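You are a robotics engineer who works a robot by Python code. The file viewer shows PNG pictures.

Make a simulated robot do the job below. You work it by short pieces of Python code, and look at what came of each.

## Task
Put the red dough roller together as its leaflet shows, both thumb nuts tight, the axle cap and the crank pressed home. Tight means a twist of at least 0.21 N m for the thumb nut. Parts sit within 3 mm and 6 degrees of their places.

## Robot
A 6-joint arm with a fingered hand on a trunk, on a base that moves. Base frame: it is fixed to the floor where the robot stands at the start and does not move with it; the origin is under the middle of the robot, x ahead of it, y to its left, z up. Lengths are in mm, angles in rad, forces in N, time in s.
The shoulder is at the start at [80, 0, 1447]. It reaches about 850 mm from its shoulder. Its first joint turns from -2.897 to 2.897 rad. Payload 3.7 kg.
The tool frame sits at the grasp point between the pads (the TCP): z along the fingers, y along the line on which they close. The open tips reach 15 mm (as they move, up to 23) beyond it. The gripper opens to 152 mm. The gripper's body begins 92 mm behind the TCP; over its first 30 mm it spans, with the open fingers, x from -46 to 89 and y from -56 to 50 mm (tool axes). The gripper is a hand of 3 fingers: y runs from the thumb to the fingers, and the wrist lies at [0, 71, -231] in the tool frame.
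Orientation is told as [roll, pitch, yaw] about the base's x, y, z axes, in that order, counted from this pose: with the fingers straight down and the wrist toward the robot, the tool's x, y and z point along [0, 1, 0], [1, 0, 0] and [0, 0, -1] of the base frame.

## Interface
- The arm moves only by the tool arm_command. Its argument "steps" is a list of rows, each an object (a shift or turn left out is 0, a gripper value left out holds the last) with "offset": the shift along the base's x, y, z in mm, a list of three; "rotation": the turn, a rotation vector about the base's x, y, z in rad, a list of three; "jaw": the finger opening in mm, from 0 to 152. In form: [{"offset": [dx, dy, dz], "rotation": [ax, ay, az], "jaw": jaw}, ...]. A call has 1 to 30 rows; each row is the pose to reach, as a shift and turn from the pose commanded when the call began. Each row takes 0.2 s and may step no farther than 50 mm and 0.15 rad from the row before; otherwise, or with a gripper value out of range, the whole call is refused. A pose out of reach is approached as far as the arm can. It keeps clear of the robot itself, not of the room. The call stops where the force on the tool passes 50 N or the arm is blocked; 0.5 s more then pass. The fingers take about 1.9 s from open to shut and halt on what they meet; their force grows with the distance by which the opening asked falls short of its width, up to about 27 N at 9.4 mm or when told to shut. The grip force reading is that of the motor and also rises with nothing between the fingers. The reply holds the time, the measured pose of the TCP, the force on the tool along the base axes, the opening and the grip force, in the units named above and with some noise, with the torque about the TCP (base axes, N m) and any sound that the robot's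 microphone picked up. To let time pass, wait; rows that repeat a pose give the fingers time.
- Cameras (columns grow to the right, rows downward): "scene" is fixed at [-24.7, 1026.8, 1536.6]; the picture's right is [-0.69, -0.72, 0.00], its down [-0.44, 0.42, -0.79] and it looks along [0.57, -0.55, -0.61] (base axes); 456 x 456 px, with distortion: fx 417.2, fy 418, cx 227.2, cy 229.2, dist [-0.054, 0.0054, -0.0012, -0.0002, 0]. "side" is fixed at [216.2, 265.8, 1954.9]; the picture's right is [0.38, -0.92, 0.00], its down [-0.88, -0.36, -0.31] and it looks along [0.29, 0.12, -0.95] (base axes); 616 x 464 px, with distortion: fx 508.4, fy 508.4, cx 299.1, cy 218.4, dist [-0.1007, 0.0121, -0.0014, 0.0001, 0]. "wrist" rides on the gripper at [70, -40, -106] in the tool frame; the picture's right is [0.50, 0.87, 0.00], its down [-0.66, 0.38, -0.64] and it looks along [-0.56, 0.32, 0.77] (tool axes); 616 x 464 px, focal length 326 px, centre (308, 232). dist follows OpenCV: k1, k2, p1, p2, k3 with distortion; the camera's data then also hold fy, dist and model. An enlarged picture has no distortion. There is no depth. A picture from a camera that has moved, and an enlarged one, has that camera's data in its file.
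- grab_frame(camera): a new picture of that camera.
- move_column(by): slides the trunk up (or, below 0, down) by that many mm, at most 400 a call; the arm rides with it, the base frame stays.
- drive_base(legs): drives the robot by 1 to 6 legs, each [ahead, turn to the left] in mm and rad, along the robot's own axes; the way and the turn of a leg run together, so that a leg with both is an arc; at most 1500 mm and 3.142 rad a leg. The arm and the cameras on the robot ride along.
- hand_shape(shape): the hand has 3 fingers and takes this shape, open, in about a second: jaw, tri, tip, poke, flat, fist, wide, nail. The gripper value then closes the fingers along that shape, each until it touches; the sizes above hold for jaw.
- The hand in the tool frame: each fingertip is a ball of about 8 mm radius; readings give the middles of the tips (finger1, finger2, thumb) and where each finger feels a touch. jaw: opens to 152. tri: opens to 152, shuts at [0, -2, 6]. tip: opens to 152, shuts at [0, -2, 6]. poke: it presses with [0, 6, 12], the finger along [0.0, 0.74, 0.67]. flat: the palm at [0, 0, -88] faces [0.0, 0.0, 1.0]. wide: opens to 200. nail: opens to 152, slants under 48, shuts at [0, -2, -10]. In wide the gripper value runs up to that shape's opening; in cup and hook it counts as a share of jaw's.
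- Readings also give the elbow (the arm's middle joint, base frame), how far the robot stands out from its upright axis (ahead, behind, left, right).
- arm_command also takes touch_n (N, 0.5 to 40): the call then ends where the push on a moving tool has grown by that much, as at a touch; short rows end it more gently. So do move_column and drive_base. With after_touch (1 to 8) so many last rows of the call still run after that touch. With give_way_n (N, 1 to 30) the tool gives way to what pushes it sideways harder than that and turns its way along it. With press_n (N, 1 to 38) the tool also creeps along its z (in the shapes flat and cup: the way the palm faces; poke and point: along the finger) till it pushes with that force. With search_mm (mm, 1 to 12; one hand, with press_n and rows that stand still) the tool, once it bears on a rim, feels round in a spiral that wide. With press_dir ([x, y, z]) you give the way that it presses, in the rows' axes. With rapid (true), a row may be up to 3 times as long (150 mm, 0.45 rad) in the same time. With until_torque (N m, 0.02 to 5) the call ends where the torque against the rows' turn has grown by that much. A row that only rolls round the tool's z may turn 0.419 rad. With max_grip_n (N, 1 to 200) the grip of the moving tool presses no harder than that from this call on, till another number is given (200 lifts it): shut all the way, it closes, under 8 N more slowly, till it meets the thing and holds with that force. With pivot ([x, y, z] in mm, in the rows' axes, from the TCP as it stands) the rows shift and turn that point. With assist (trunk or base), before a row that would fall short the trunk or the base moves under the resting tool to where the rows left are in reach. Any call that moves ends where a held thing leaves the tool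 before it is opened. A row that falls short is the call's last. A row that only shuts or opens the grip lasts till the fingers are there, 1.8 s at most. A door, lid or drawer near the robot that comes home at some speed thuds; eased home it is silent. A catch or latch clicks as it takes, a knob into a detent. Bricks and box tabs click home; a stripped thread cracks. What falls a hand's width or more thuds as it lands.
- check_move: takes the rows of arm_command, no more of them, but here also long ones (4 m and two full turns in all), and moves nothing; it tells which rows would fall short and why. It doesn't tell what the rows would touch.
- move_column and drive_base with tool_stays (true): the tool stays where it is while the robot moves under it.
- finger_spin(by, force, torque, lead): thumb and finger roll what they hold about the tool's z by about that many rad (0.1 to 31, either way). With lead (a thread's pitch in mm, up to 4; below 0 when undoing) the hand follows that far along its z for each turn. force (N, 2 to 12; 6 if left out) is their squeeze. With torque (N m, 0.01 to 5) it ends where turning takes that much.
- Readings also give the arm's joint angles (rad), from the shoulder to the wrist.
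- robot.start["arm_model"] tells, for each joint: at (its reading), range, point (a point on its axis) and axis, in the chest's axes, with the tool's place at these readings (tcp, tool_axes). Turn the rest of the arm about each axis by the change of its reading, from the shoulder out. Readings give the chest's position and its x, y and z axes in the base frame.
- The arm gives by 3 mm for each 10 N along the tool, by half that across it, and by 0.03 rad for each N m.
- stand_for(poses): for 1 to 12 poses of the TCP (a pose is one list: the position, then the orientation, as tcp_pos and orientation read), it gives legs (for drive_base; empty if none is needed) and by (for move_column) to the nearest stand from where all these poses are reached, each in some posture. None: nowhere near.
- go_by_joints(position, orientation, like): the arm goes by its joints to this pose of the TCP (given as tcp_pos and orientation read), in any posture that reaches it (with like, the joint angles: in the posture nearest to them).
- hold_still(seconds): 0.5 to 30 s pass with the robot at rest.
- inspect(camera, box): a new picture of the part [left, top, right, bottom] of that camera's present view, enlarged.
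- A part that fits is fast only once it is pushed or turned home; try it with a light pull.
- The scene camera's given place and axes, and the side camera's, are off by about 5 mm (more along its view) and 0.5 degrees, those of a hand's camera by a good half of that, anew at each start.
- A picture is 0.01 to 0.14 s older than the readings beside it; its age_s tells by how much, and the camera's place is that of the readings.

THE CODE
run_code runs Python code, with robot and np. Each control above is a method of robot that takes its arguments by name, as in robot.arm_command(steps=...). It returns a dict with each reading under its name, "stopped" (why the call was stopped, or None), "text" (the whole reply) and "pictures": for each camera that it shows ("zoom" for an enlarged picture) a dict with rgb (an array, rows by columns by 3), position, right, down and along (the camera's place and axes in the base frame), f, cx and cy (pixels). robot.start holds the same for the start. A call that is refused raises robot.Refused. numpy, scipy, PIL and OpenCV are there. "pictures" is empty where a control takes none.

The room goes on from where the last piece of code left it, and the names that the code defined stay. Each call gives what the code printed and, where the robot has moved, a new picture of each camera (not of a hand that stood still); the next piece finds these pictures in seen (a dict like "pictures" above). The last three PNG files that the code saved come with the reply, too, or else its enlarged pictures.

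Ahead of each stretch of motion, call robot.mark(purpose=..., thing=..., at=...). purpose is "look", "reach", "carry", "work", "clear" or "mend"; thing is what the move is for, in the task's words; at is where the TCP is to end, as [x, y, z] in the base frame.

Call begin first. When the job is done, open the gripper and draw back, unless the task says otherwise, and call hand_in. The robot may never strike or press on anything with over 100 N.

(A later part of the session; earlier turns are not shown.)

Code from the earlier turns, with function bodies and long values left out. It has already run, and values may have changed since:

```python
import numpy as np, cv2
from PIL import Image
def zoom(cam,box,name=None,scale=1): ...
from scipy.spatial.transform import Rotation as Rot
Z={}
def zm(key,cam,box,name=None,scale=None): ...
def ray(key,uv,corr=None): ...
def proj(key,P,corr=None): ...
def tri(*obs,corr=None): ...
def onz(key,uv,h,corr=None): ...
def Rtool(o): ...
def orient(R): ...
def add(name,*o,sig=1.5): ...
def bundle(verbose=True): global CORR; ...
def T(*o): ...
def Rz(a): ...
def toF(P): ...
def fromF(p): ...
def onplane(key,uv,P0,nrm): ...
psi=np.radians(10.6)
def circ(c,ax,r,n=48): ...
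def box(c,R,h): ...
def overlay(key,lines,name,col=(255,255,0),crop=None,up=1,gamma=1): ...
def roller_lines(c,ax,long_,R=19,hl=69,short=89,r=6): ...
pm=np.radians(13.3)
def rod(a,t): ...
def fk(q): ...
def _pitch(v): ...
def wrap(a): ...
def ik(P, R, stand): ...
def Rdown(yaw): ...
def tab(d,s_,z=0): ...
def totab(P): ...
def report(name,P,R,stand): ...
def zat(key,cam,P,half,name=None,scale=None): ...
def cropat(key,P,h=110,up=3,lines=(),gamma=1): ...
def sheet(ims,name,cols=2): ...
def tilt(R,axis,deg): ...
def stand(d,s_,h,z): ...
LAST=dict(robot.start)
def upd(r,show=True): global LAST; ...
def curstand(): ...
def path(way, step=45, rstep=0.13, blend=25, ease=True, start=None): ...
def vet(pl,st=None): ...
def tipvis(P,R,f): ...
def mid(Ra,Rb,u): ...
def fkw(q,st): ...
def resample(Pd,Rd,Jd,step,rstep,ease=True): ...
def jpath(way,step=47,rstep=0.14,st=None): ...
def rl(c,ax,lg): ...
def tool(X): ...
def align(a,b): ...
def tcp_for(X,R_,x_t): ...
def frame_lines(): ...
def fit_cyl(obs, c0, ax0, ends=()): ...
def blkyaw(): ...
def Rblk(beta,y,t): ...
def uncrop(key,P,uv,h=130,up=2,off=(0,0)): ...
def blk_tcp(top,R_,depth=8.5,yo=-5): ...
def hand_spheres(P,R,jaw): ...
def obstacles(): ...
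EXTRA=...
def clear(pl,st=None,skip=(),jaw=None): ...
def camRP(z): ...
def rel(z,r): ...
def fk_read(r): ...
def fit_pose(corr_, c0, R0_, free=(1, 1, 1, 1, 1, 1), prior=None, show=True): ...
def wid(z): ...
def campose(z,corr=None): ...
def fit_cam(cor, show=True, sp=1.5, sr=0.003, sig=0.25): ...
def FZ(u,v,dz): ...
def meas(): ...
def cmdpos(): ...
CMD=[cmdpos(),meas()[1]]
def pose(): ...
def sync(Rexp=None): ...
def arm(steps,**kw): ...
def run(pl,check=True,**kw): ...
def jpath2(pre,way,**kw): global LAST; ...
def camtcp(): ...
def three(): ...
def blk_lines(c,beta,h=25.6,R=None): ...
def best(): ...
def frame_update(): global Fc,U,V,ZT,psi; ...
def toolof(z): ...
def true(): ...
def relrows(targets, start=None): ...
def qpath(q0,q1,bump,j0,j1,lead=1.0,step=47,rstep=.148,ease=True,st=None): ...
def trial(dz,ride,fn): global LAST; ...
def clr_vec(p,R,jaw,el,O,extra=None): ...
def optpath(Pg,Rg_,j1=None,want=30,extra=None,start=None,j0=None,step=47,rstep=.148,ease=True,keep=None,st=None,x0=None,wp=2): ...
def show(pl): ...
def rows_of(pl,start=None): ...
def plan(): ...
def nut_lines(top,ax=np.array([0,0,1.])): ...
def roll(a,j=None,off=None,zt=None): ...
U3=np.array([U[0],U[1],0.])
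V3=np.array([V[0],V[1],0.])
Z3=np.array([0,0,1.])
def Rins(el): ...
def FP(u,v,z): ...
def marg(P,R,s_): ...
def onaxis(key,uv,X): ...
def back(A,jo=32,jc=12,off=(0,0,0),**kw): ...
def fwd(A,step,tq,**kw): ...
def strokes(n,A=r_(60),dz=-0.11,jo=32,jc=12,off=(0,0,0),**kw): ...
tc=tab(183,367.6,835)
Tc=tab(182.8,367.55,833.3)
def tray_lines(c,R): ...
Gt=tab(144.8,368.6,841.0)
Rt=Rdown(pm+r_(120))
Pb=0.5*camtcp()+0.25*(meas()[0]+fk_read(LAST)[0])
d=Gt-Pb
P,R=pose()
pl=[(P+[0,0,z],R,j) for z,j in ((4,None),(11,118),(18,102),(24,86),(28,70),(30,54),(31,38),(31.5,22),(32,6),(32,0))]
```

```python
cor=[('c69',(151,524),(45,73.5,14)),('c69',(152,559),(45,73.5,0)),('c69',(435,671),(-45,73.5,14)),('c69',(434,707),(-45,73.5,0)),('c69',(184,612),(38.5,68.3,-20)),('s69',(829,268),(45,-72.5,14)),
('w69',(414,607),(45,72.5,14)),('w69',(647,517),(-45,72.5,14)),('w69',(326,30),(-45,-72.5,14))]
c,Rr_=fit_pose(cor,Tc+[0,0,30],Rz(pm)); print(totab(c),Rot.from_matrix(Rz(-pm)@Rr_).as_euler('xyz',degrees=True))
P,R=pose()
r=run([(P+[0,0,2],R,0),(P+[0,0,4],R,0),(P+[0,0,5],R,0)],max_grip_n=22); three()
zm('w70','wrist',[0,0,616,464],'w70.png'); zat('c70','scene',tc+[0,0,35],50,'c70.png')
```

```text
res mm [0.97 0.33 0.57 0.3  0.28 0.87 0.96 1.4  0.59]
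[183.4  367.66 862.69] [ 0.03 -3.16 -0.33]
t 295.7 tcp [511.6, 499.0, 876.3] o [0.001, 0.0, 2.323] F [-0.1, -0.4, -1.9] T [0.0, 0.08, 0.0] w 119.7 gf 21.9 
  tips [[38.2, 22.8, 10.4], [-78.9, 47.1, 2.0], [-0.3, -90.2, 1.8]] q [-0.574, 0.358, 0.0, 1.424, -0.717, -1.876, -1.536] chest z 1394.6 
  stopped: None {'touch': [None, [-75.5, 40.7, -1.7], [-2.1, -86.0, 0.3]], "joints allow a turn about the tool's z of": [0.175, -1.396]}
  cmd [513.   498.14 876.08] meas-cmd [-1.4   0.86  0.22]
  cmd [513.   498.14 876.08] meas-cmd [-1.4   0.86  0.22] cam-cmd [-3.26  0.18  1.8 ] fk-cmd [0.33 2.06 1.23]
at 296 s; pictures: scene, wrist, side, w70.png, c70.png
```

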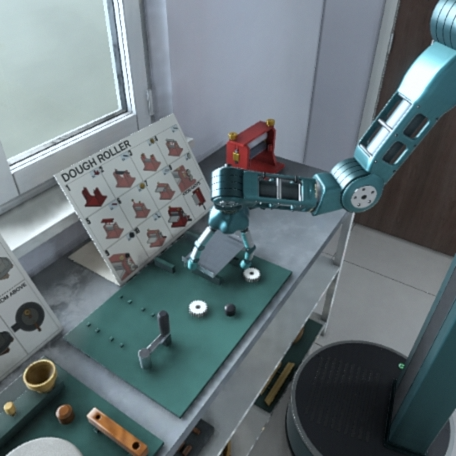

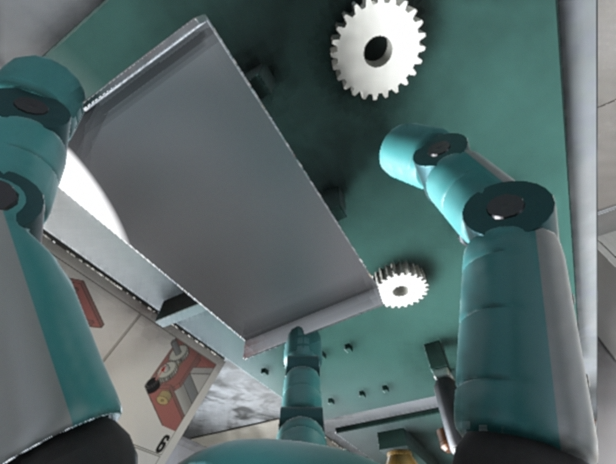

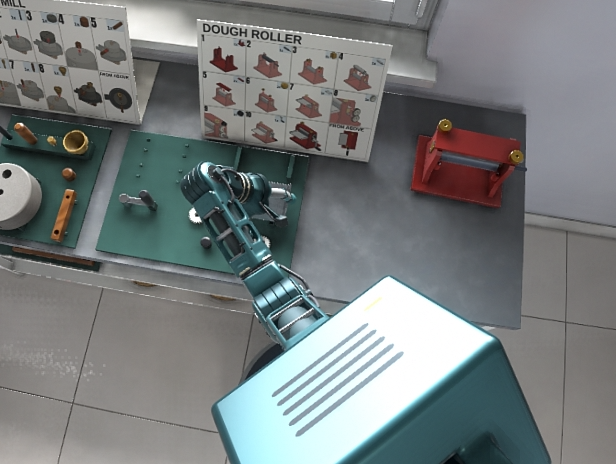

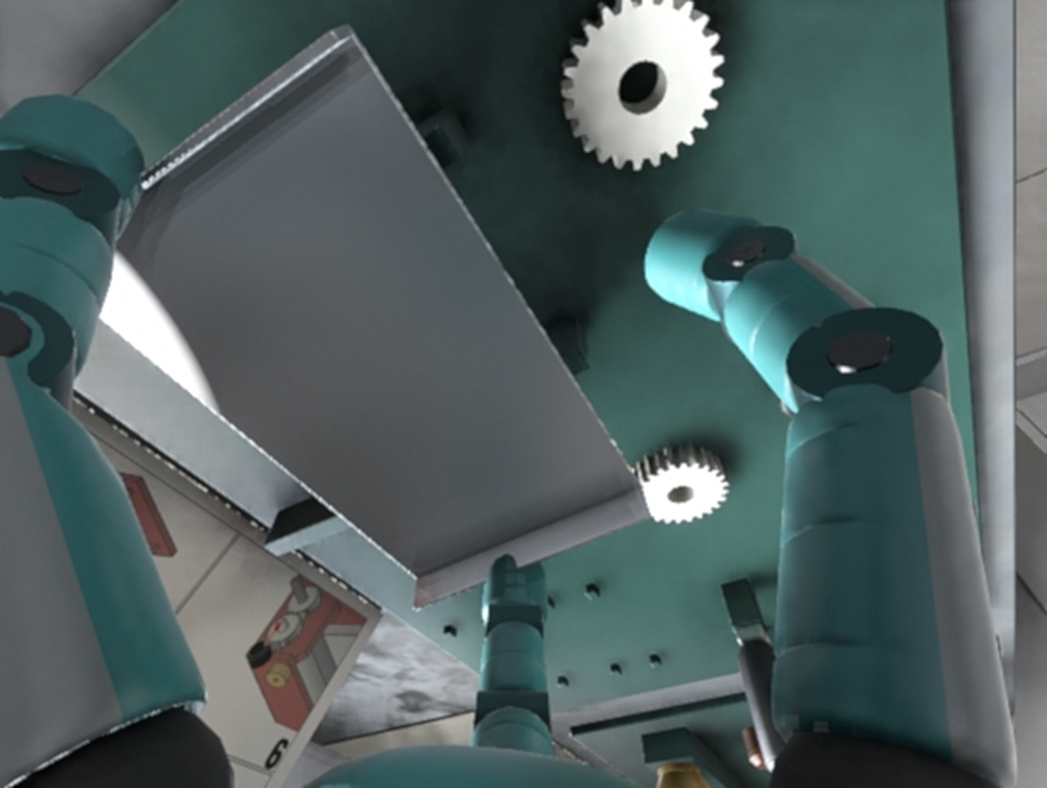

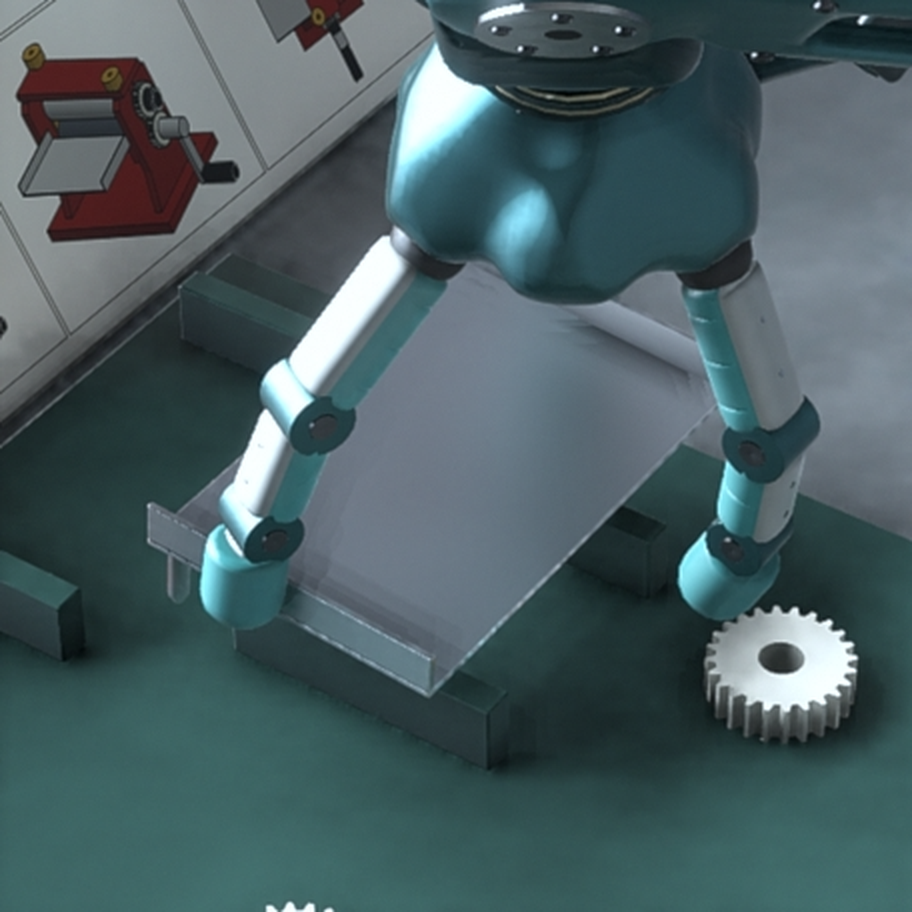

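```python
Pb=np.array([512.65,498.37,871.51])+[-1.5,0.4,0.9]; R=CMD[1]
tr_t=R.T@(c-Pb); Rtr_t=R.T@Rr_; print(tr_t)
def tray_tcp(u,v,z):
    Rg_=Rz(psi)@Rtr_t.T; return FP(u,v,z)-Rg_@tr_t,Rg_
Ht,RHt=tray_tcp(-31.7-38.5-25,-0.7,924); print(Ht,orient(RHt))
pts=np.array([tr_t+Rtr_t@np.array(p) for p in [(45,73,7),(45,-73,7),(-45,73,7),(-45,-73,7),(38,68,-15),(38,-68,-15),(45,0,0),(-45,0,0)]])
ex=(pts,np.full(len(pts),7.))
EXTRA.pop('tray',None); EXTRA['ribs']=(tab(183,367.6,822),Rz(pm),[50,45,11]); EXTRA['ribs2']=(tab(290,367,821),Rz(pm),[35,70,11])
EXTRA['gear2']=(np.array([465.9,462.8,817.5]),Rz(pm),[21,21,6]);EXTRA['gear1']=(np.array([473.7,630.1,817.5]),Rz(pm),[21,21,6]);EXTRA['cap']=(np.array([420.1,581.5,819.5]),Rz(pm),[12,12,8])
pre_end=Ht-U3*14+[0,0,1]
pl=optpath(pre_end,RHt,j0=168,want=25,extra=ex,keep=Rtr_t[:,2])+[(Ht,RHt,None)]
show(pl)
O=obstacles(); print({n:round(min(clr_vec(p,R_,168,p+[0,0,500],{n:O[n]},ex)[0] for p,R_,_ in pl)) for n in O})
```

```text
[-33.07 -19.16   9.74]
[693.54  67.02 935.82] [ 0.05 -0.03  2.29]
rows 13 Dmax 491 joint margin 0.08 max dq 0.18 lowest elbow [-103.  151. 1064.]
clear {}
[[150. 154. 158. 163. 167. 169. 170. 172. 178. 190. 203. 209. 223.]
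 [350. 314. 272. 229. 185. 142.  98.  54.  11. -31. -73. -94. -94.]
 [890. 914. 927. 930. 926. 923. 923. 928. 934. 937. 937. 937. 936.]]
{'table': 48, 'plateL': 3, 'plateR': 2, 'studL': 63, 'studR': 27, 'leaflet': 122, 'leaflet2': 334, 'handle': 166, 'dark': 33, 'light': 27, 'wall': 224, 'overleaf': 258, 'topplate': 24, 'nutR': 26, 'hub': 233, 'carm': 182, 'mill': 370, 'nutL': 57, 'ribs': 27, 'ribs2': 38, 'gear2': 55, 'gear1': 78, 'cap': 79}
at 296 s; pictures: none, as the robot has not moved
```

```python
r=run(pl); three()
ct=FP(-95,0,930)
zat('c71','scene',ct,42,'c71.png'); zat('s71','side',ct,60,'s71.png'); zm('w71','wrist',[0,0,616,464],'w71.png')
```

```text
t 298.9 tcp [695.2, 69.2, 937.1] o [0.048, -0.026, 2.282] F [0.8, -0.1, -1.3] T [0.02, 0.07, 0.0] w 119.6 gf 22.0 
  tips [[36.8, 22.8, 11.2], [-78.2, 44.0, 1.1], [-0.3, -92.3, 2.0]] q [0.59, 0.454, 0.0, 1.504, -0.435, -1.435, -2.545] chest z 1394.6 
  stopped: None {'touch': [None, [-74.9, 40.8, -1.3], [-1.8, -86.9, 0.1]], "joints allow a turn about the tool's z of": [1.222, -0.349]}
  cmd [692.6   67.68 935.85] meas-cmd [2.6  1.52 1.25]
  cmd [692.6   67.68 935.85] meas-cmd [2.6  1.52 1.25] cam-cmd [-1.31  2.01  2.7 ] fk-cmd [3.14 1.55 1.78]
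at 299 s; pictures: scene, wrist, side, c71.png, s71.png, w71.png
```

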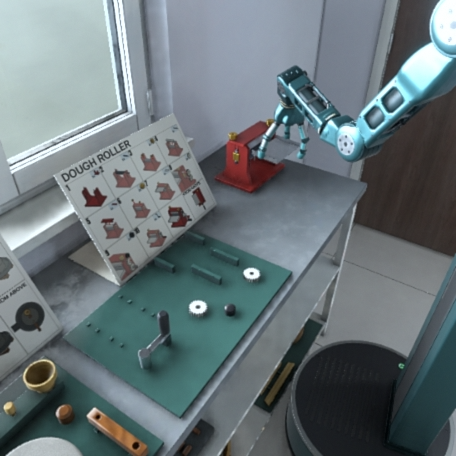

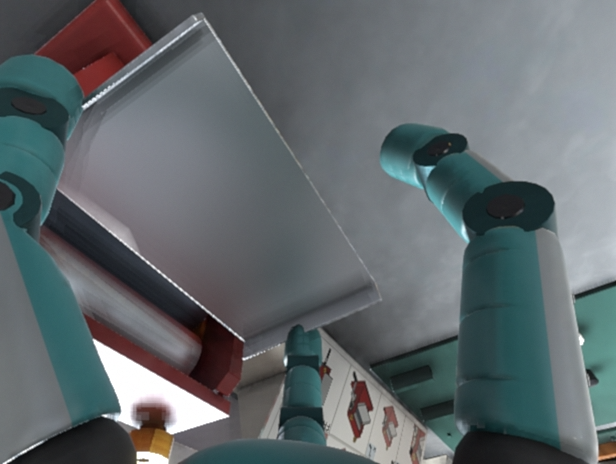

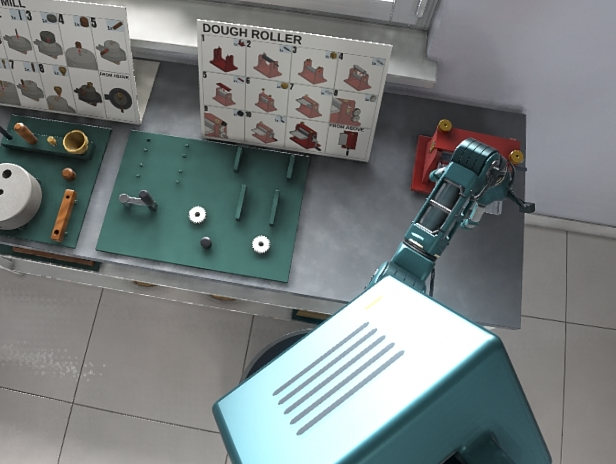

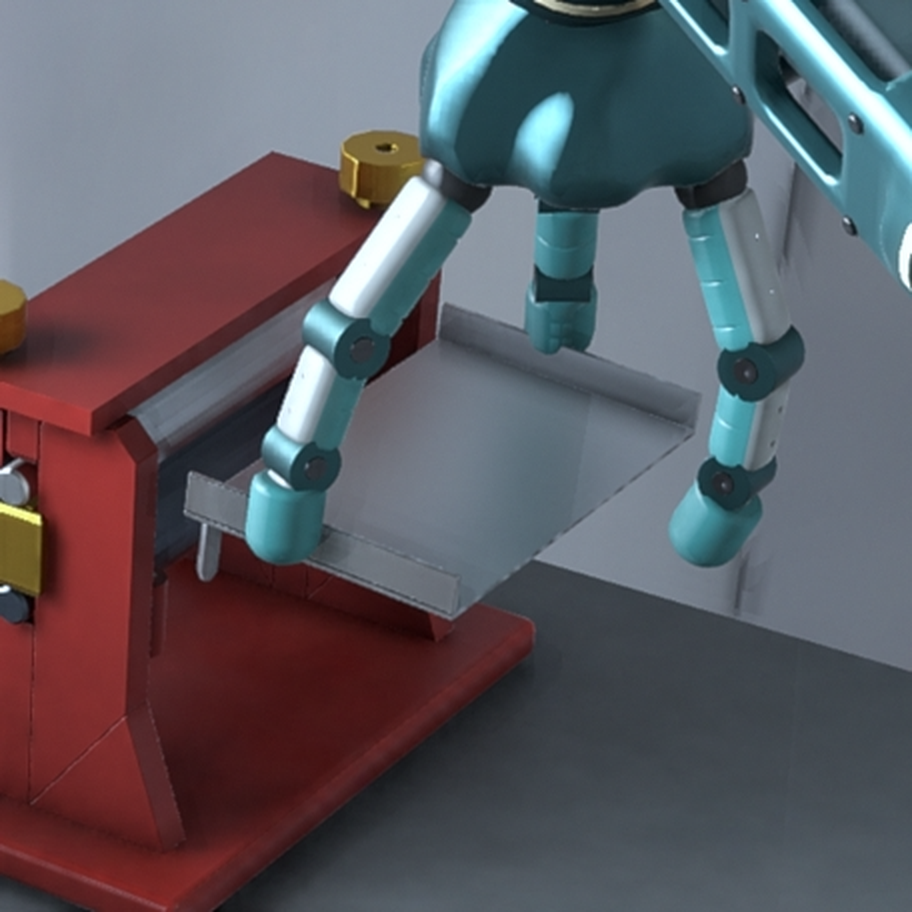

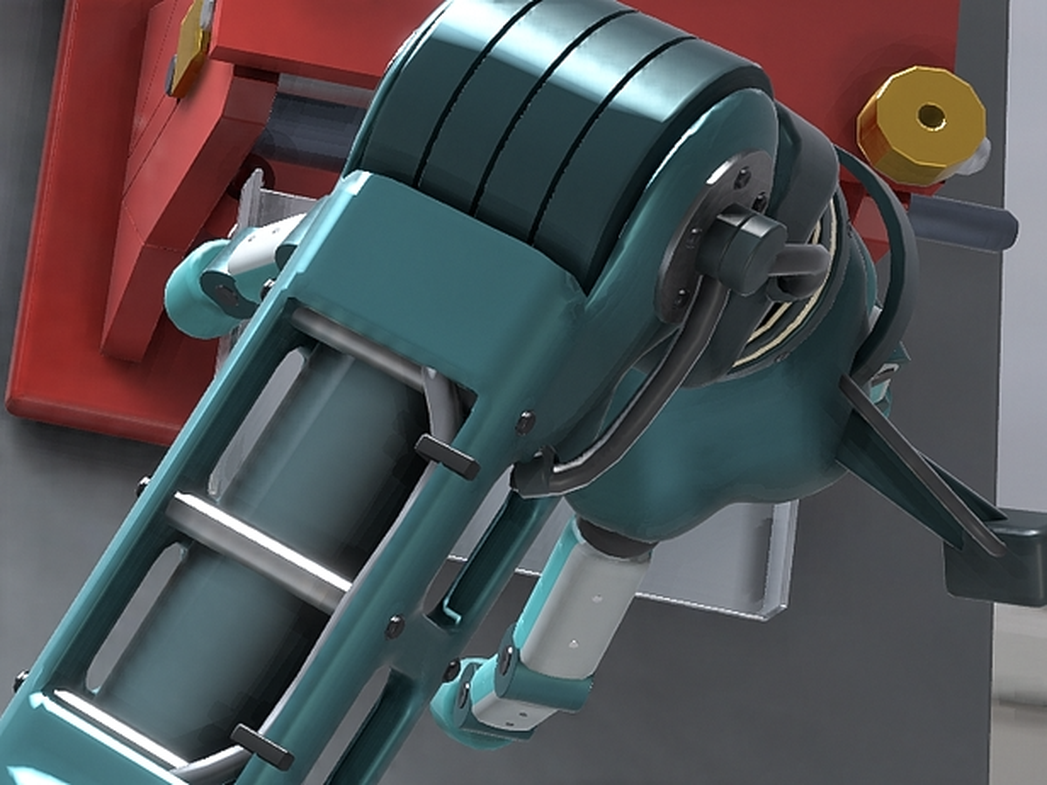

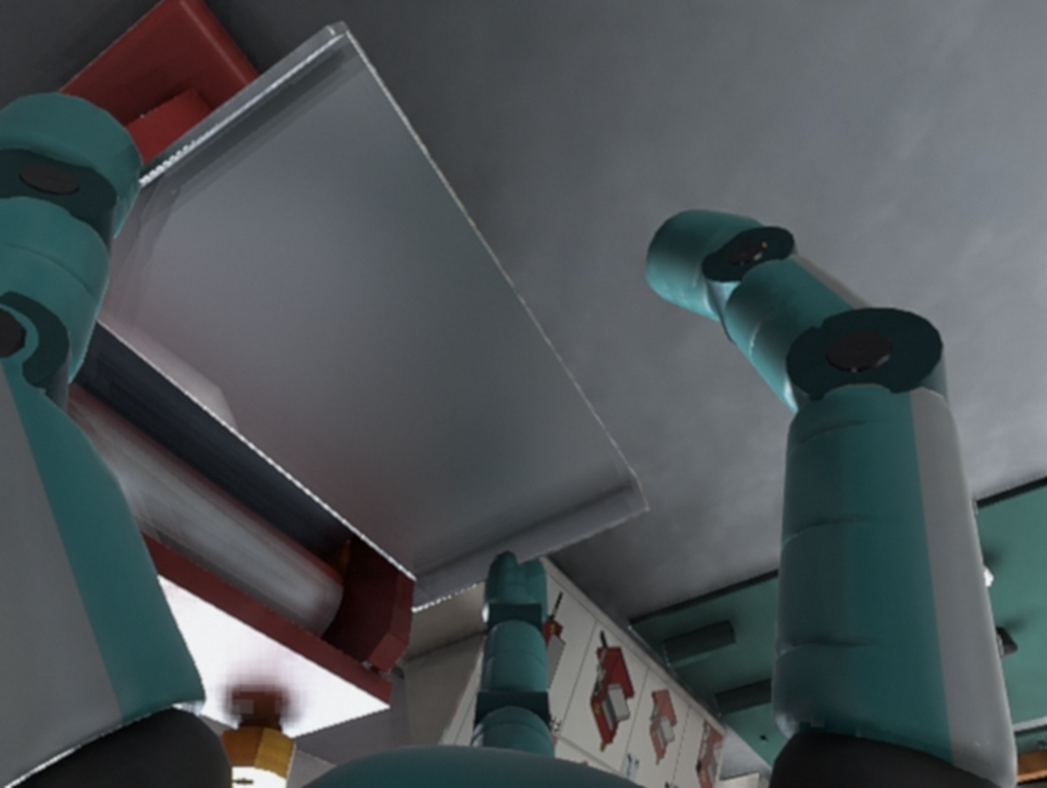

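```python
cor=[('c71',(188,473),(45,73.2,14)),('c71',(185,515),(45,73.3,0)),('c71',(456,576),(-45,73.2,14)),('c71',(454,619),(-45,73.3,0)),('c71',(206,577),(38.5,68.3,-20)),('c71',(445,304),(44.7,-72.5,14)),('c71',(698,393),(-44.7,-72.5,14)),('c71',(694,432),(-44.7,-73,0)),
('s71',(259,170),(44.7,72.5,14)),('s71',(787,607),(-44.7,-72.8,14)),('s71',(766,619),(-44.7,-73,0))]
c,Rr_=fit_pose(cor,FP(-95,0,924),Rz(psi)); print(toF(c),Rot.from_matrix(Rz(-psi)@Rr_).as_euler('xyz',degrees=True))
for sg in (1,-1): print('pin tip',toF(c+Rr_@[38.5,sg*68.3,-20]))
overlay('c71',tray_lines(c,Rr_),'c71.png'); overlay('s71',tray_lines(c,Rr_),'s71.png')
zat('kLs','side',FP(-32,68.3,898),14,None); overlay('kLs',[circ(FP(-31.7,67.6,897.8),Z3,r_r) for r_r in (4.5,7)]+tray_lines(c,Rr_),'kLs.png',gamma=.6)
```

```text
res mm [0.18 0.49 0.98 0.35 0.39 0.41 1.05 0.66 0.71 0.95 0.27]
[-93.58   1.23 922.67] [ 0.76 -2.71  0.04]
pin tip [-54.27  69.82 905.42]
pin tip [-54.09 -66.77 903.61]
at 299 s; pictures: c71.png, s71.png, kLs.png
```

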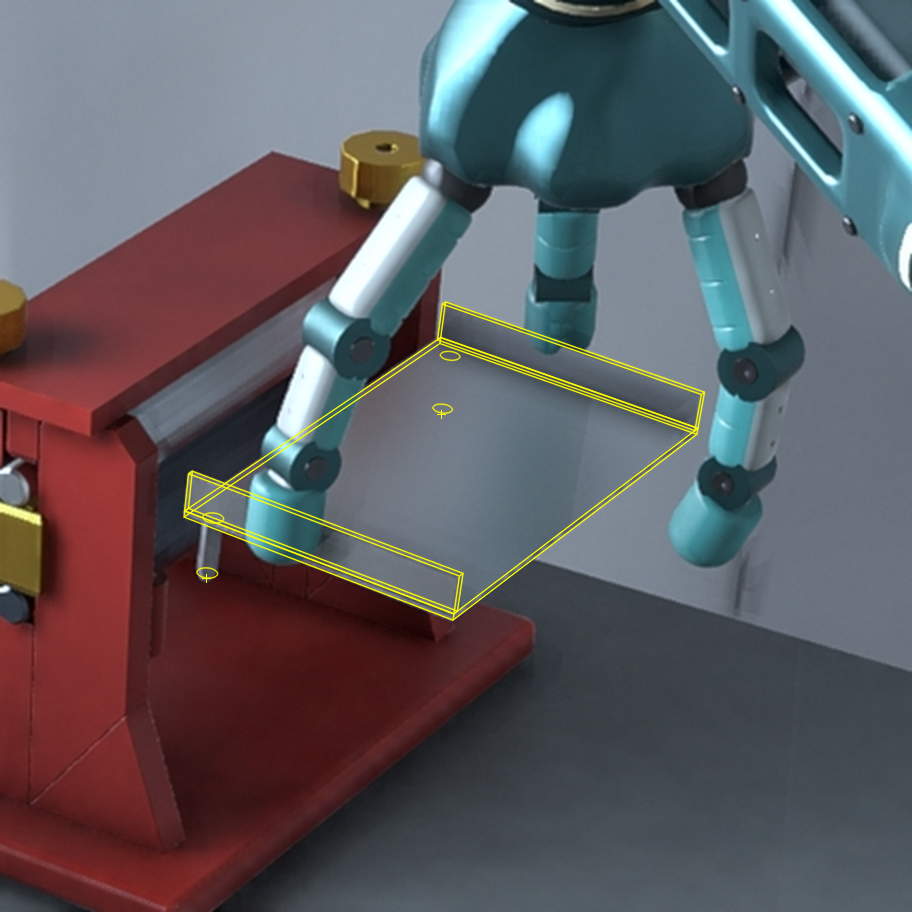

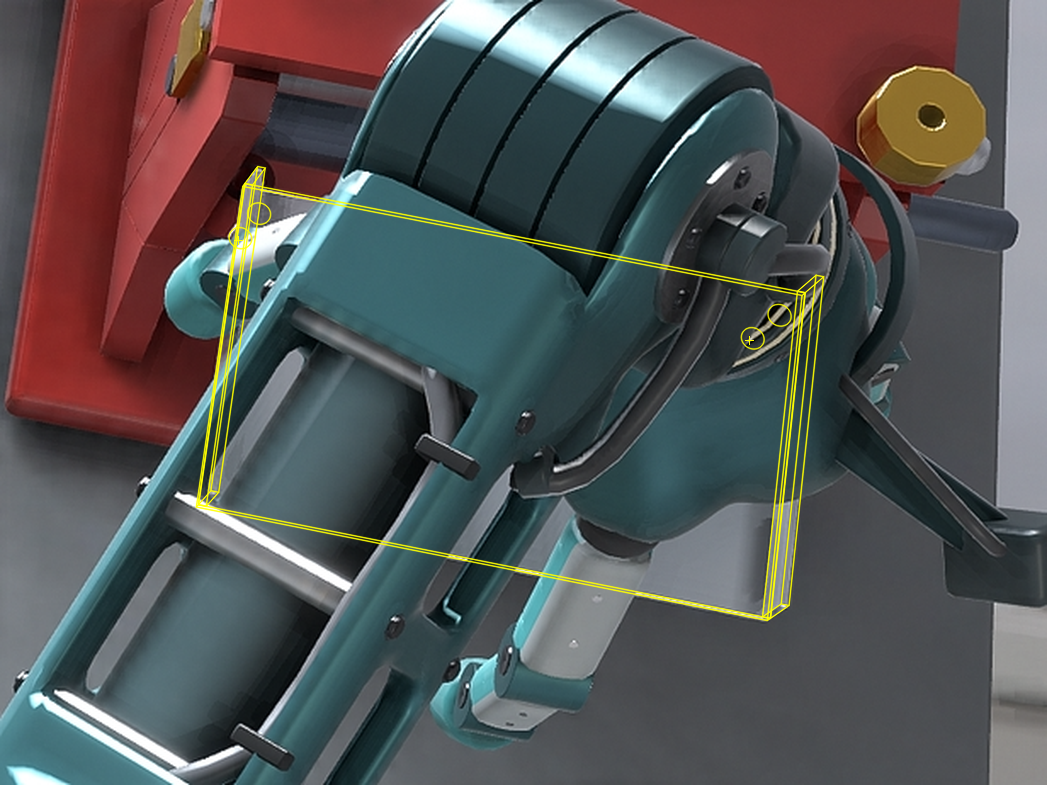

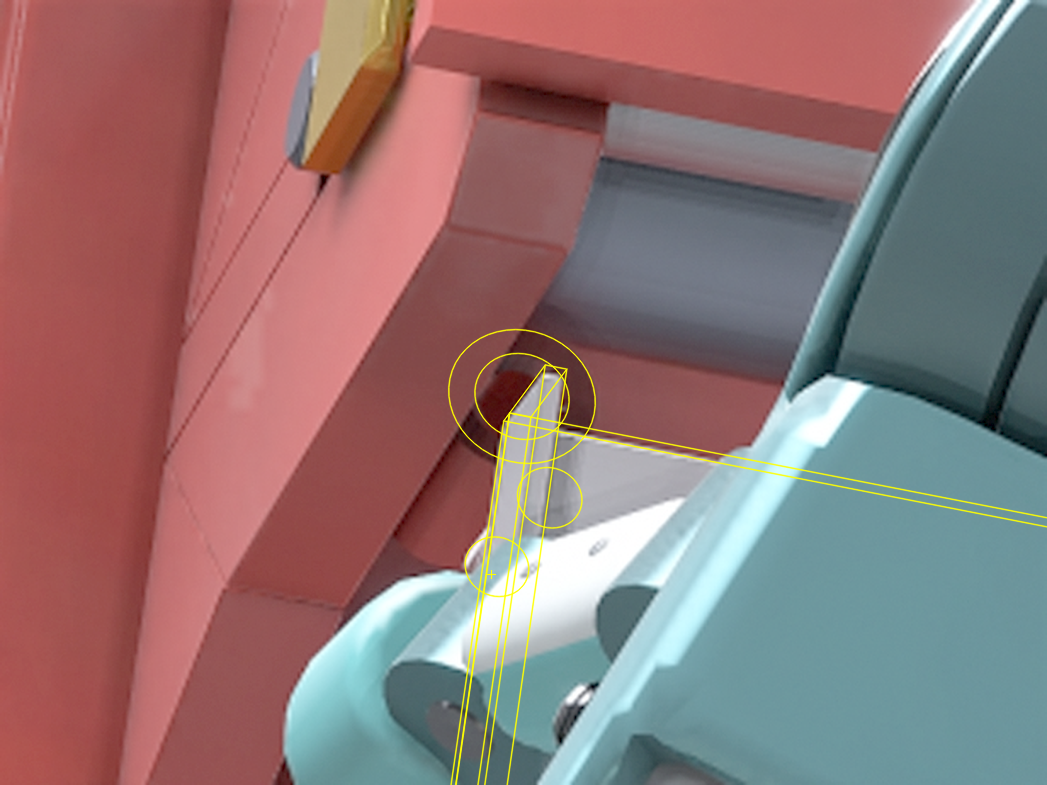

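```python
P,R=pose()
pm_=c+Rr_@[38.5,0,-20]   # middle between the pin tips
Rgoal=Rz(psi)@Rot.from_euler('y',0.5,degrees=True).as_matrix()
dR=Rgoal@Rr_.T
def tcpm(X,f=1): 
    D_=Rot.from_rotvec(Rot.from_matrix(dR).as_rotvec()*f).as_matrix(); return X+D_@(P-pm_),D_@R,None
pl=[tcpm(FP(-52,-0.4,904.3),.6),tcpm(FP(-48,-0.7,903.8)),tcpm(FP(-43.5,-0.7,903.2)),tcpm(FP(-39,-0.7,902.6)),tcpm(FP(-34.5,-0.7,902)),tcpm(FP(-31.7,-0.7,901.5))]
r=run(pl,touch_n=3.5); three()
ct=FP(-72,0,925)
zat('c72','scene',ct,36,'c72.png'); zat('s72','side',ct,52,'s72.png'); zm('w72','wrist',[0,0,616,464],'w72.png')
overlay('c72',tray_lines(FP(-70.2,-0.7,921.5),Rz(psi)),'c72o.png'); overlay('s72',tray_lines(FP(-70.2,-0.7,921.5),Rz(psi)),'s72o.png')
Image.fromarray(Z['c72']['big']).save('c72.png')
```

```text
t 300.6 tcp [717.6, 70.4, 938.5] o [0.107, -0.043, 2.282] F [-0.3, 0.1, -1.9] T [0.0, 0.07, 0.01] w 119.6 gf 21.8 
  tips [[36.8, 22.8, 11.2], [-78.2, 44.0, 1.1], [0.3, -91.4, 1.7]] q [0.562, 0.557, 0.0, 1.325, -0.478, -1.417, -2.52] chest z 1394.6 
  stopped: None {'touch': [None, [-74.5, 40.5, -1.7], [-2.0, -87.0, 0.2]], "joints allow a turn about the tool's z of": [1.396, -0.349]}
  cmd [717.02  70.64 937.18] meas-cmd [ 0.58 -0.24  1.32]
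  cmd [717.02  70.64 937.18] meas-cmd [ 0.58 -0.24  1.32] cam-cmd [-2.25 -0.13  2.12] fk-cmd [1.35 0.18 0.93]
at 301 s; pictures: scene, wrist, side, c72o.png, s72o.png, c72.png
```

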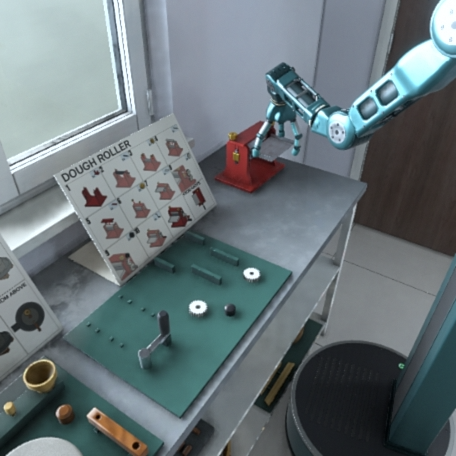

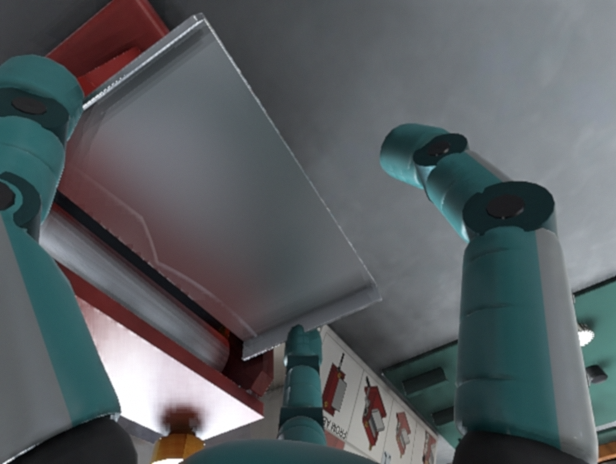

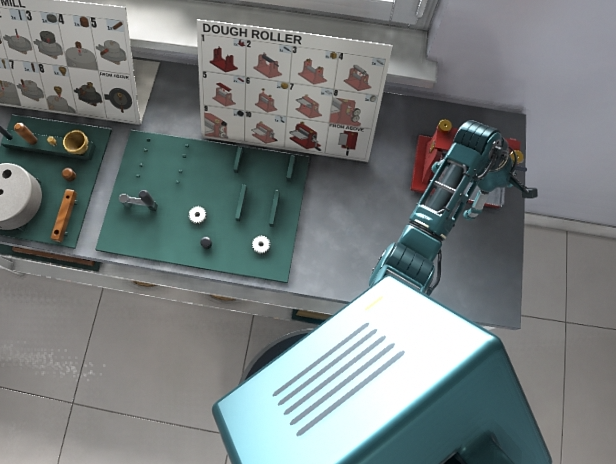

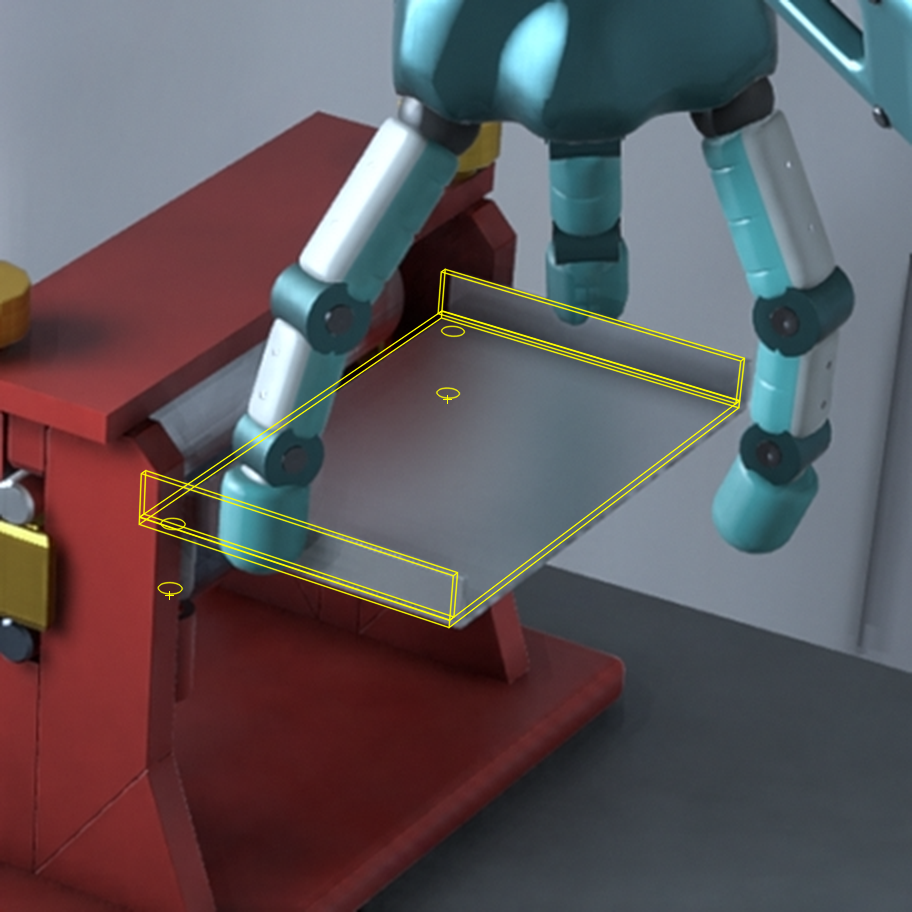

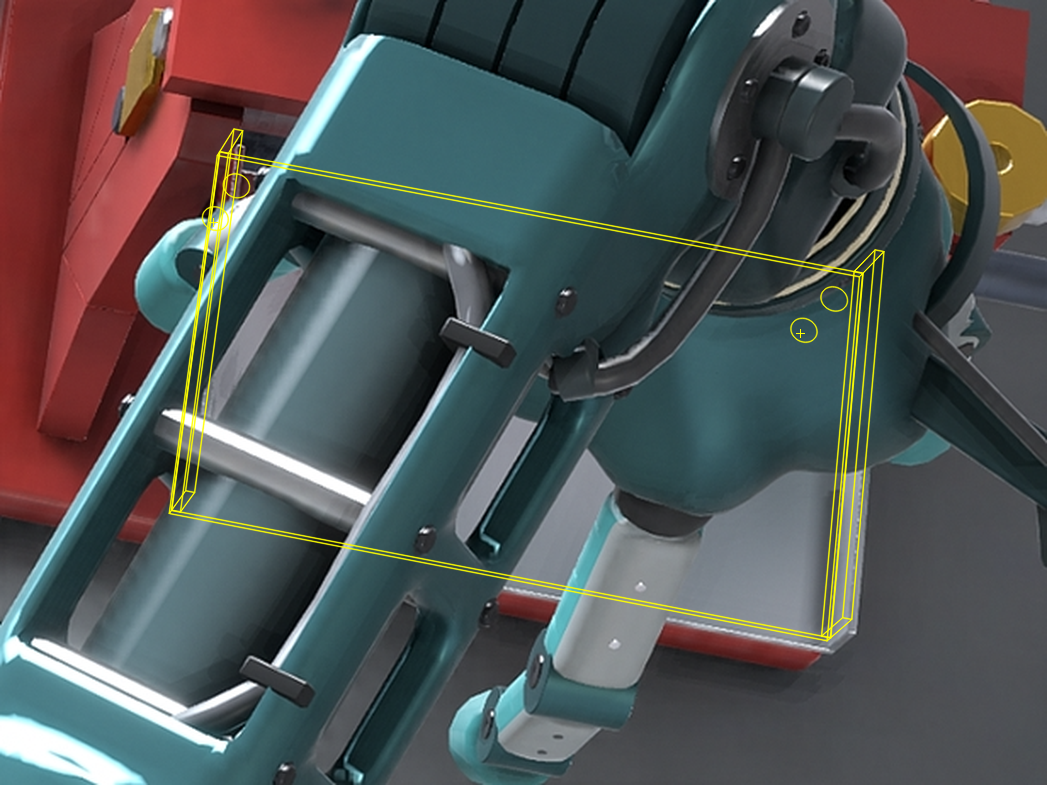

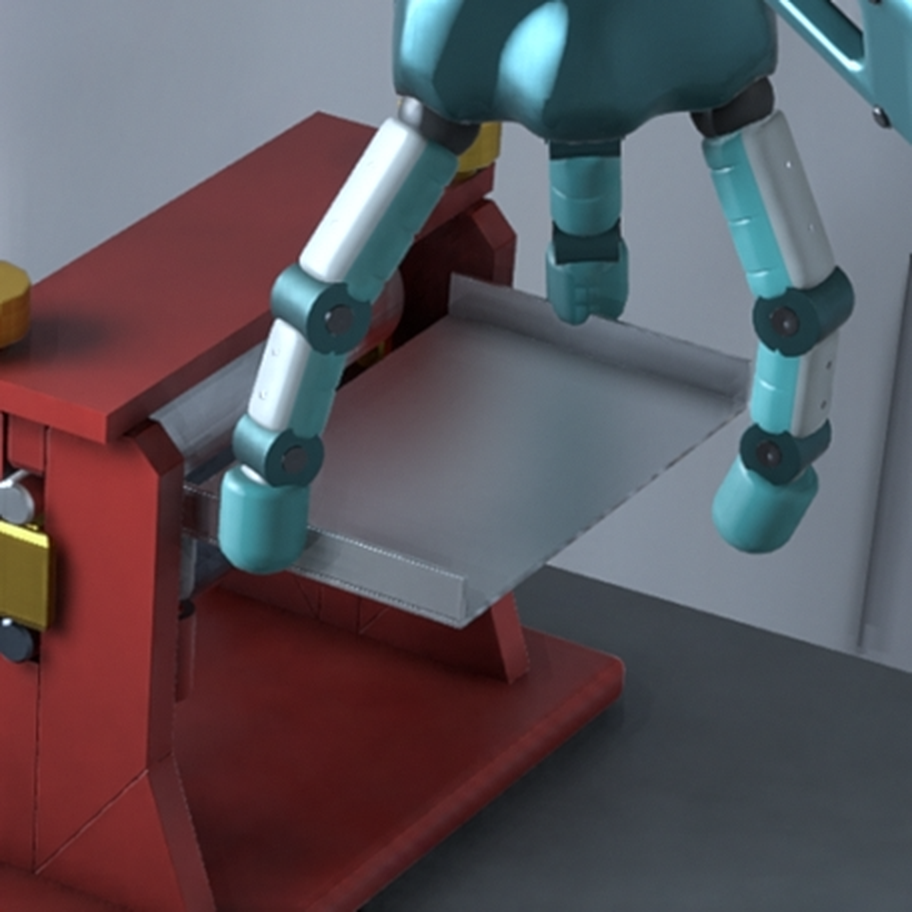

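```python
cor=[('c72',(464,578),(-45,73.2,14)),('c72',(461,629),(-45,73.3,0)),('c72',(451,275),(44.7,-72.5,14)),('c72',(449,316),(44.7,-71.5,2)),
('s72',(241,147),(44.7,72.5,14)),('s72',(857,632),(-44.7,-72.8,14)),('s72',(833,653),(-44.7,-73,0))]
c,Rr_=fit_pose(cor,FP(-72,0,921),Rz(psi)); print(toF(c),Rot.from_matrix(Rz(-psi)@Rr_).as_euler('xyz',degrees=True))
for sg in (1,-1): print('pin tip',toF(c+Rr_@[38.5,sg*68.3,-20]))
zat('kLc','scene',FP(-34,68.3,905),9,None); overlay('kLc',[circ(FP(-31.7,67.6,897.8),Z3,r_r) for r_r in (4.5,7)]+tray_lines(c,Rr_),'kLc.png',gamma=.6)
overlay('kLc',[],'kLc0.png',gamma=.6)
```

```text
res mm [0.45 0.38 0.81 0.44 0.49 0.82 0.56]
[-72.65  -2.65 920.37] [-0.26  0.6   0.07]
pin tip [-34.45  65.61 899.66]
pin tip [-34.27 -70.99 900.28]
at 301 s; pictures: kLc.png, kLc0.png
```

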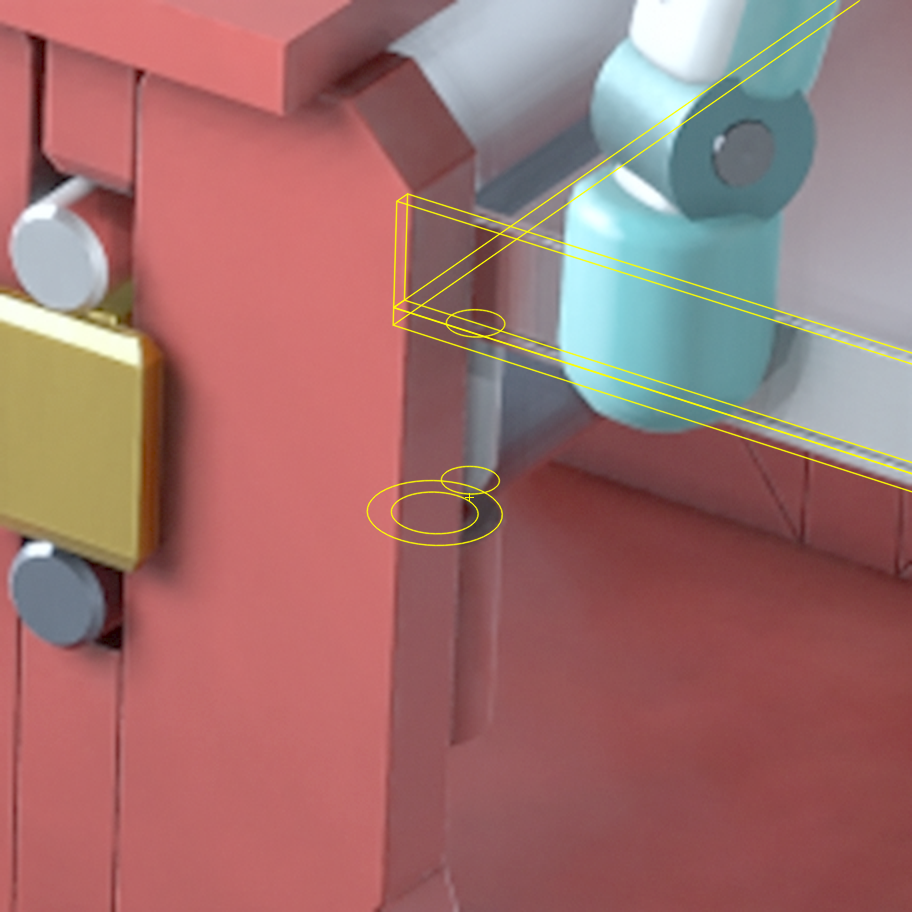

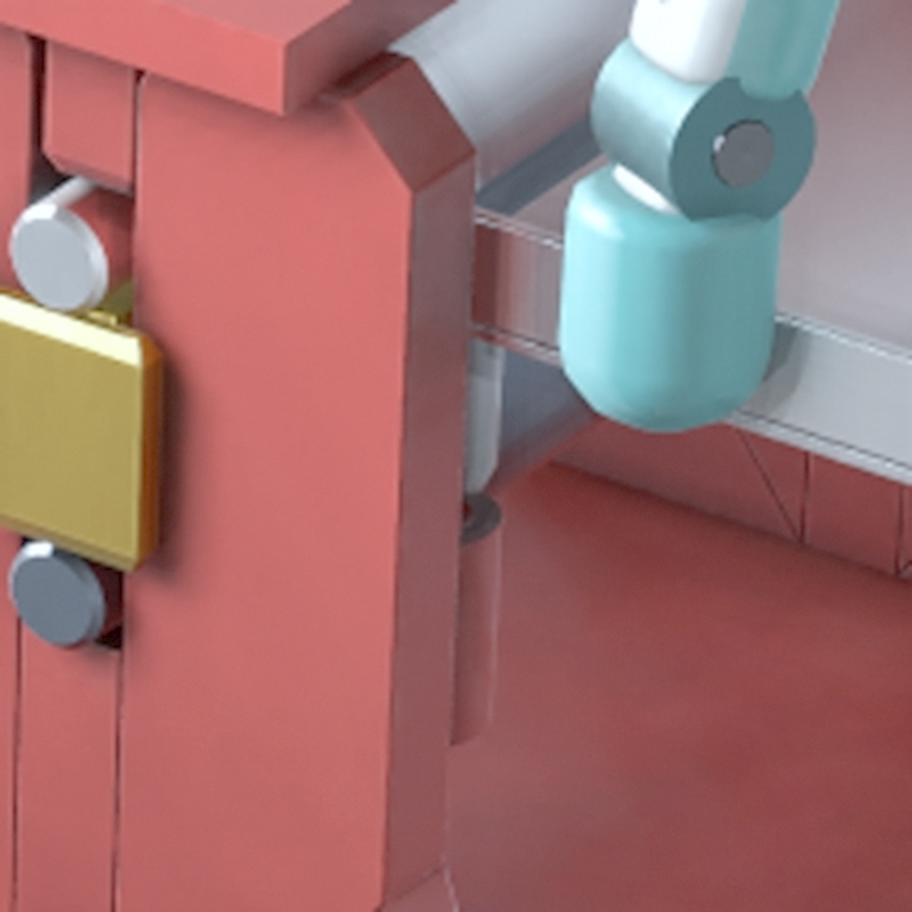

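```python
P,R=pose(); z0=P[2]
d=U3*2.6+V3*1.6
pl=[(P+d+[0,0,-z],R,None) for z in (0.3,2,4.5,8,12,16,19,21,22.5,24)]
r=run(pl,touch_n=4); three(); print('sunk',z0-CMD[0][2])
ct=FP(-72,0,905)
zat('c73','scene',ct,36,'c73.png'); zat('s73','side',ct,52,'s73.png')
overlay('c73',tray_lines(FP(-70.2,-0.7,897.8),Rz(psi)),'c73o.png'); overlay('s73',tray_lines(FP(-70.2,-0.7,897.8),Rz(psi)),'s73o.png')
zat('kLc','scene',FP(-34,68.3,905),9,None);overlay('kLc',[],'kLc0.png',gamma=.6)
```

```text
t 303.1 tcp [719.6, 72.2, 915.0] o [0.105, -0.043, 2.28] F [0.6, -0.5, -2.1] T [-0.01, 0.06, -0.02] w 119.6 gf 22.2 
  tips [[36.8, 22.8, 11.2], [-78.2, 44.0, 1.1], [0.3, -91.4, 1.7]] q [0.555, 0.552, 0.0, 1.243, -0.492, -1.344, -2.47] chest z 1394.6 
  stopped: None {'touch': [None, [-74.8, 41.0, -0.9], [-3.2, -86.7, 0.9]], "joints allow a turn about the tool's z of": [1.222, -0.349]}
  cmd [719.27  72.86 913.16] meas-cmd [ 0.33 -0.66  1.84]
  cmd [719.27  72.86 913.16] meas-cmd [ 0.33 -0.66  1.84] cam-cmd [-2.39  0.13  2.23] fk-cmd [1.21 0.12 1.23]
sunk 24.02623445236918
at 303 s; pictures: scene, wrist, side, c73o.png, s73o.png, kLc0.png
```

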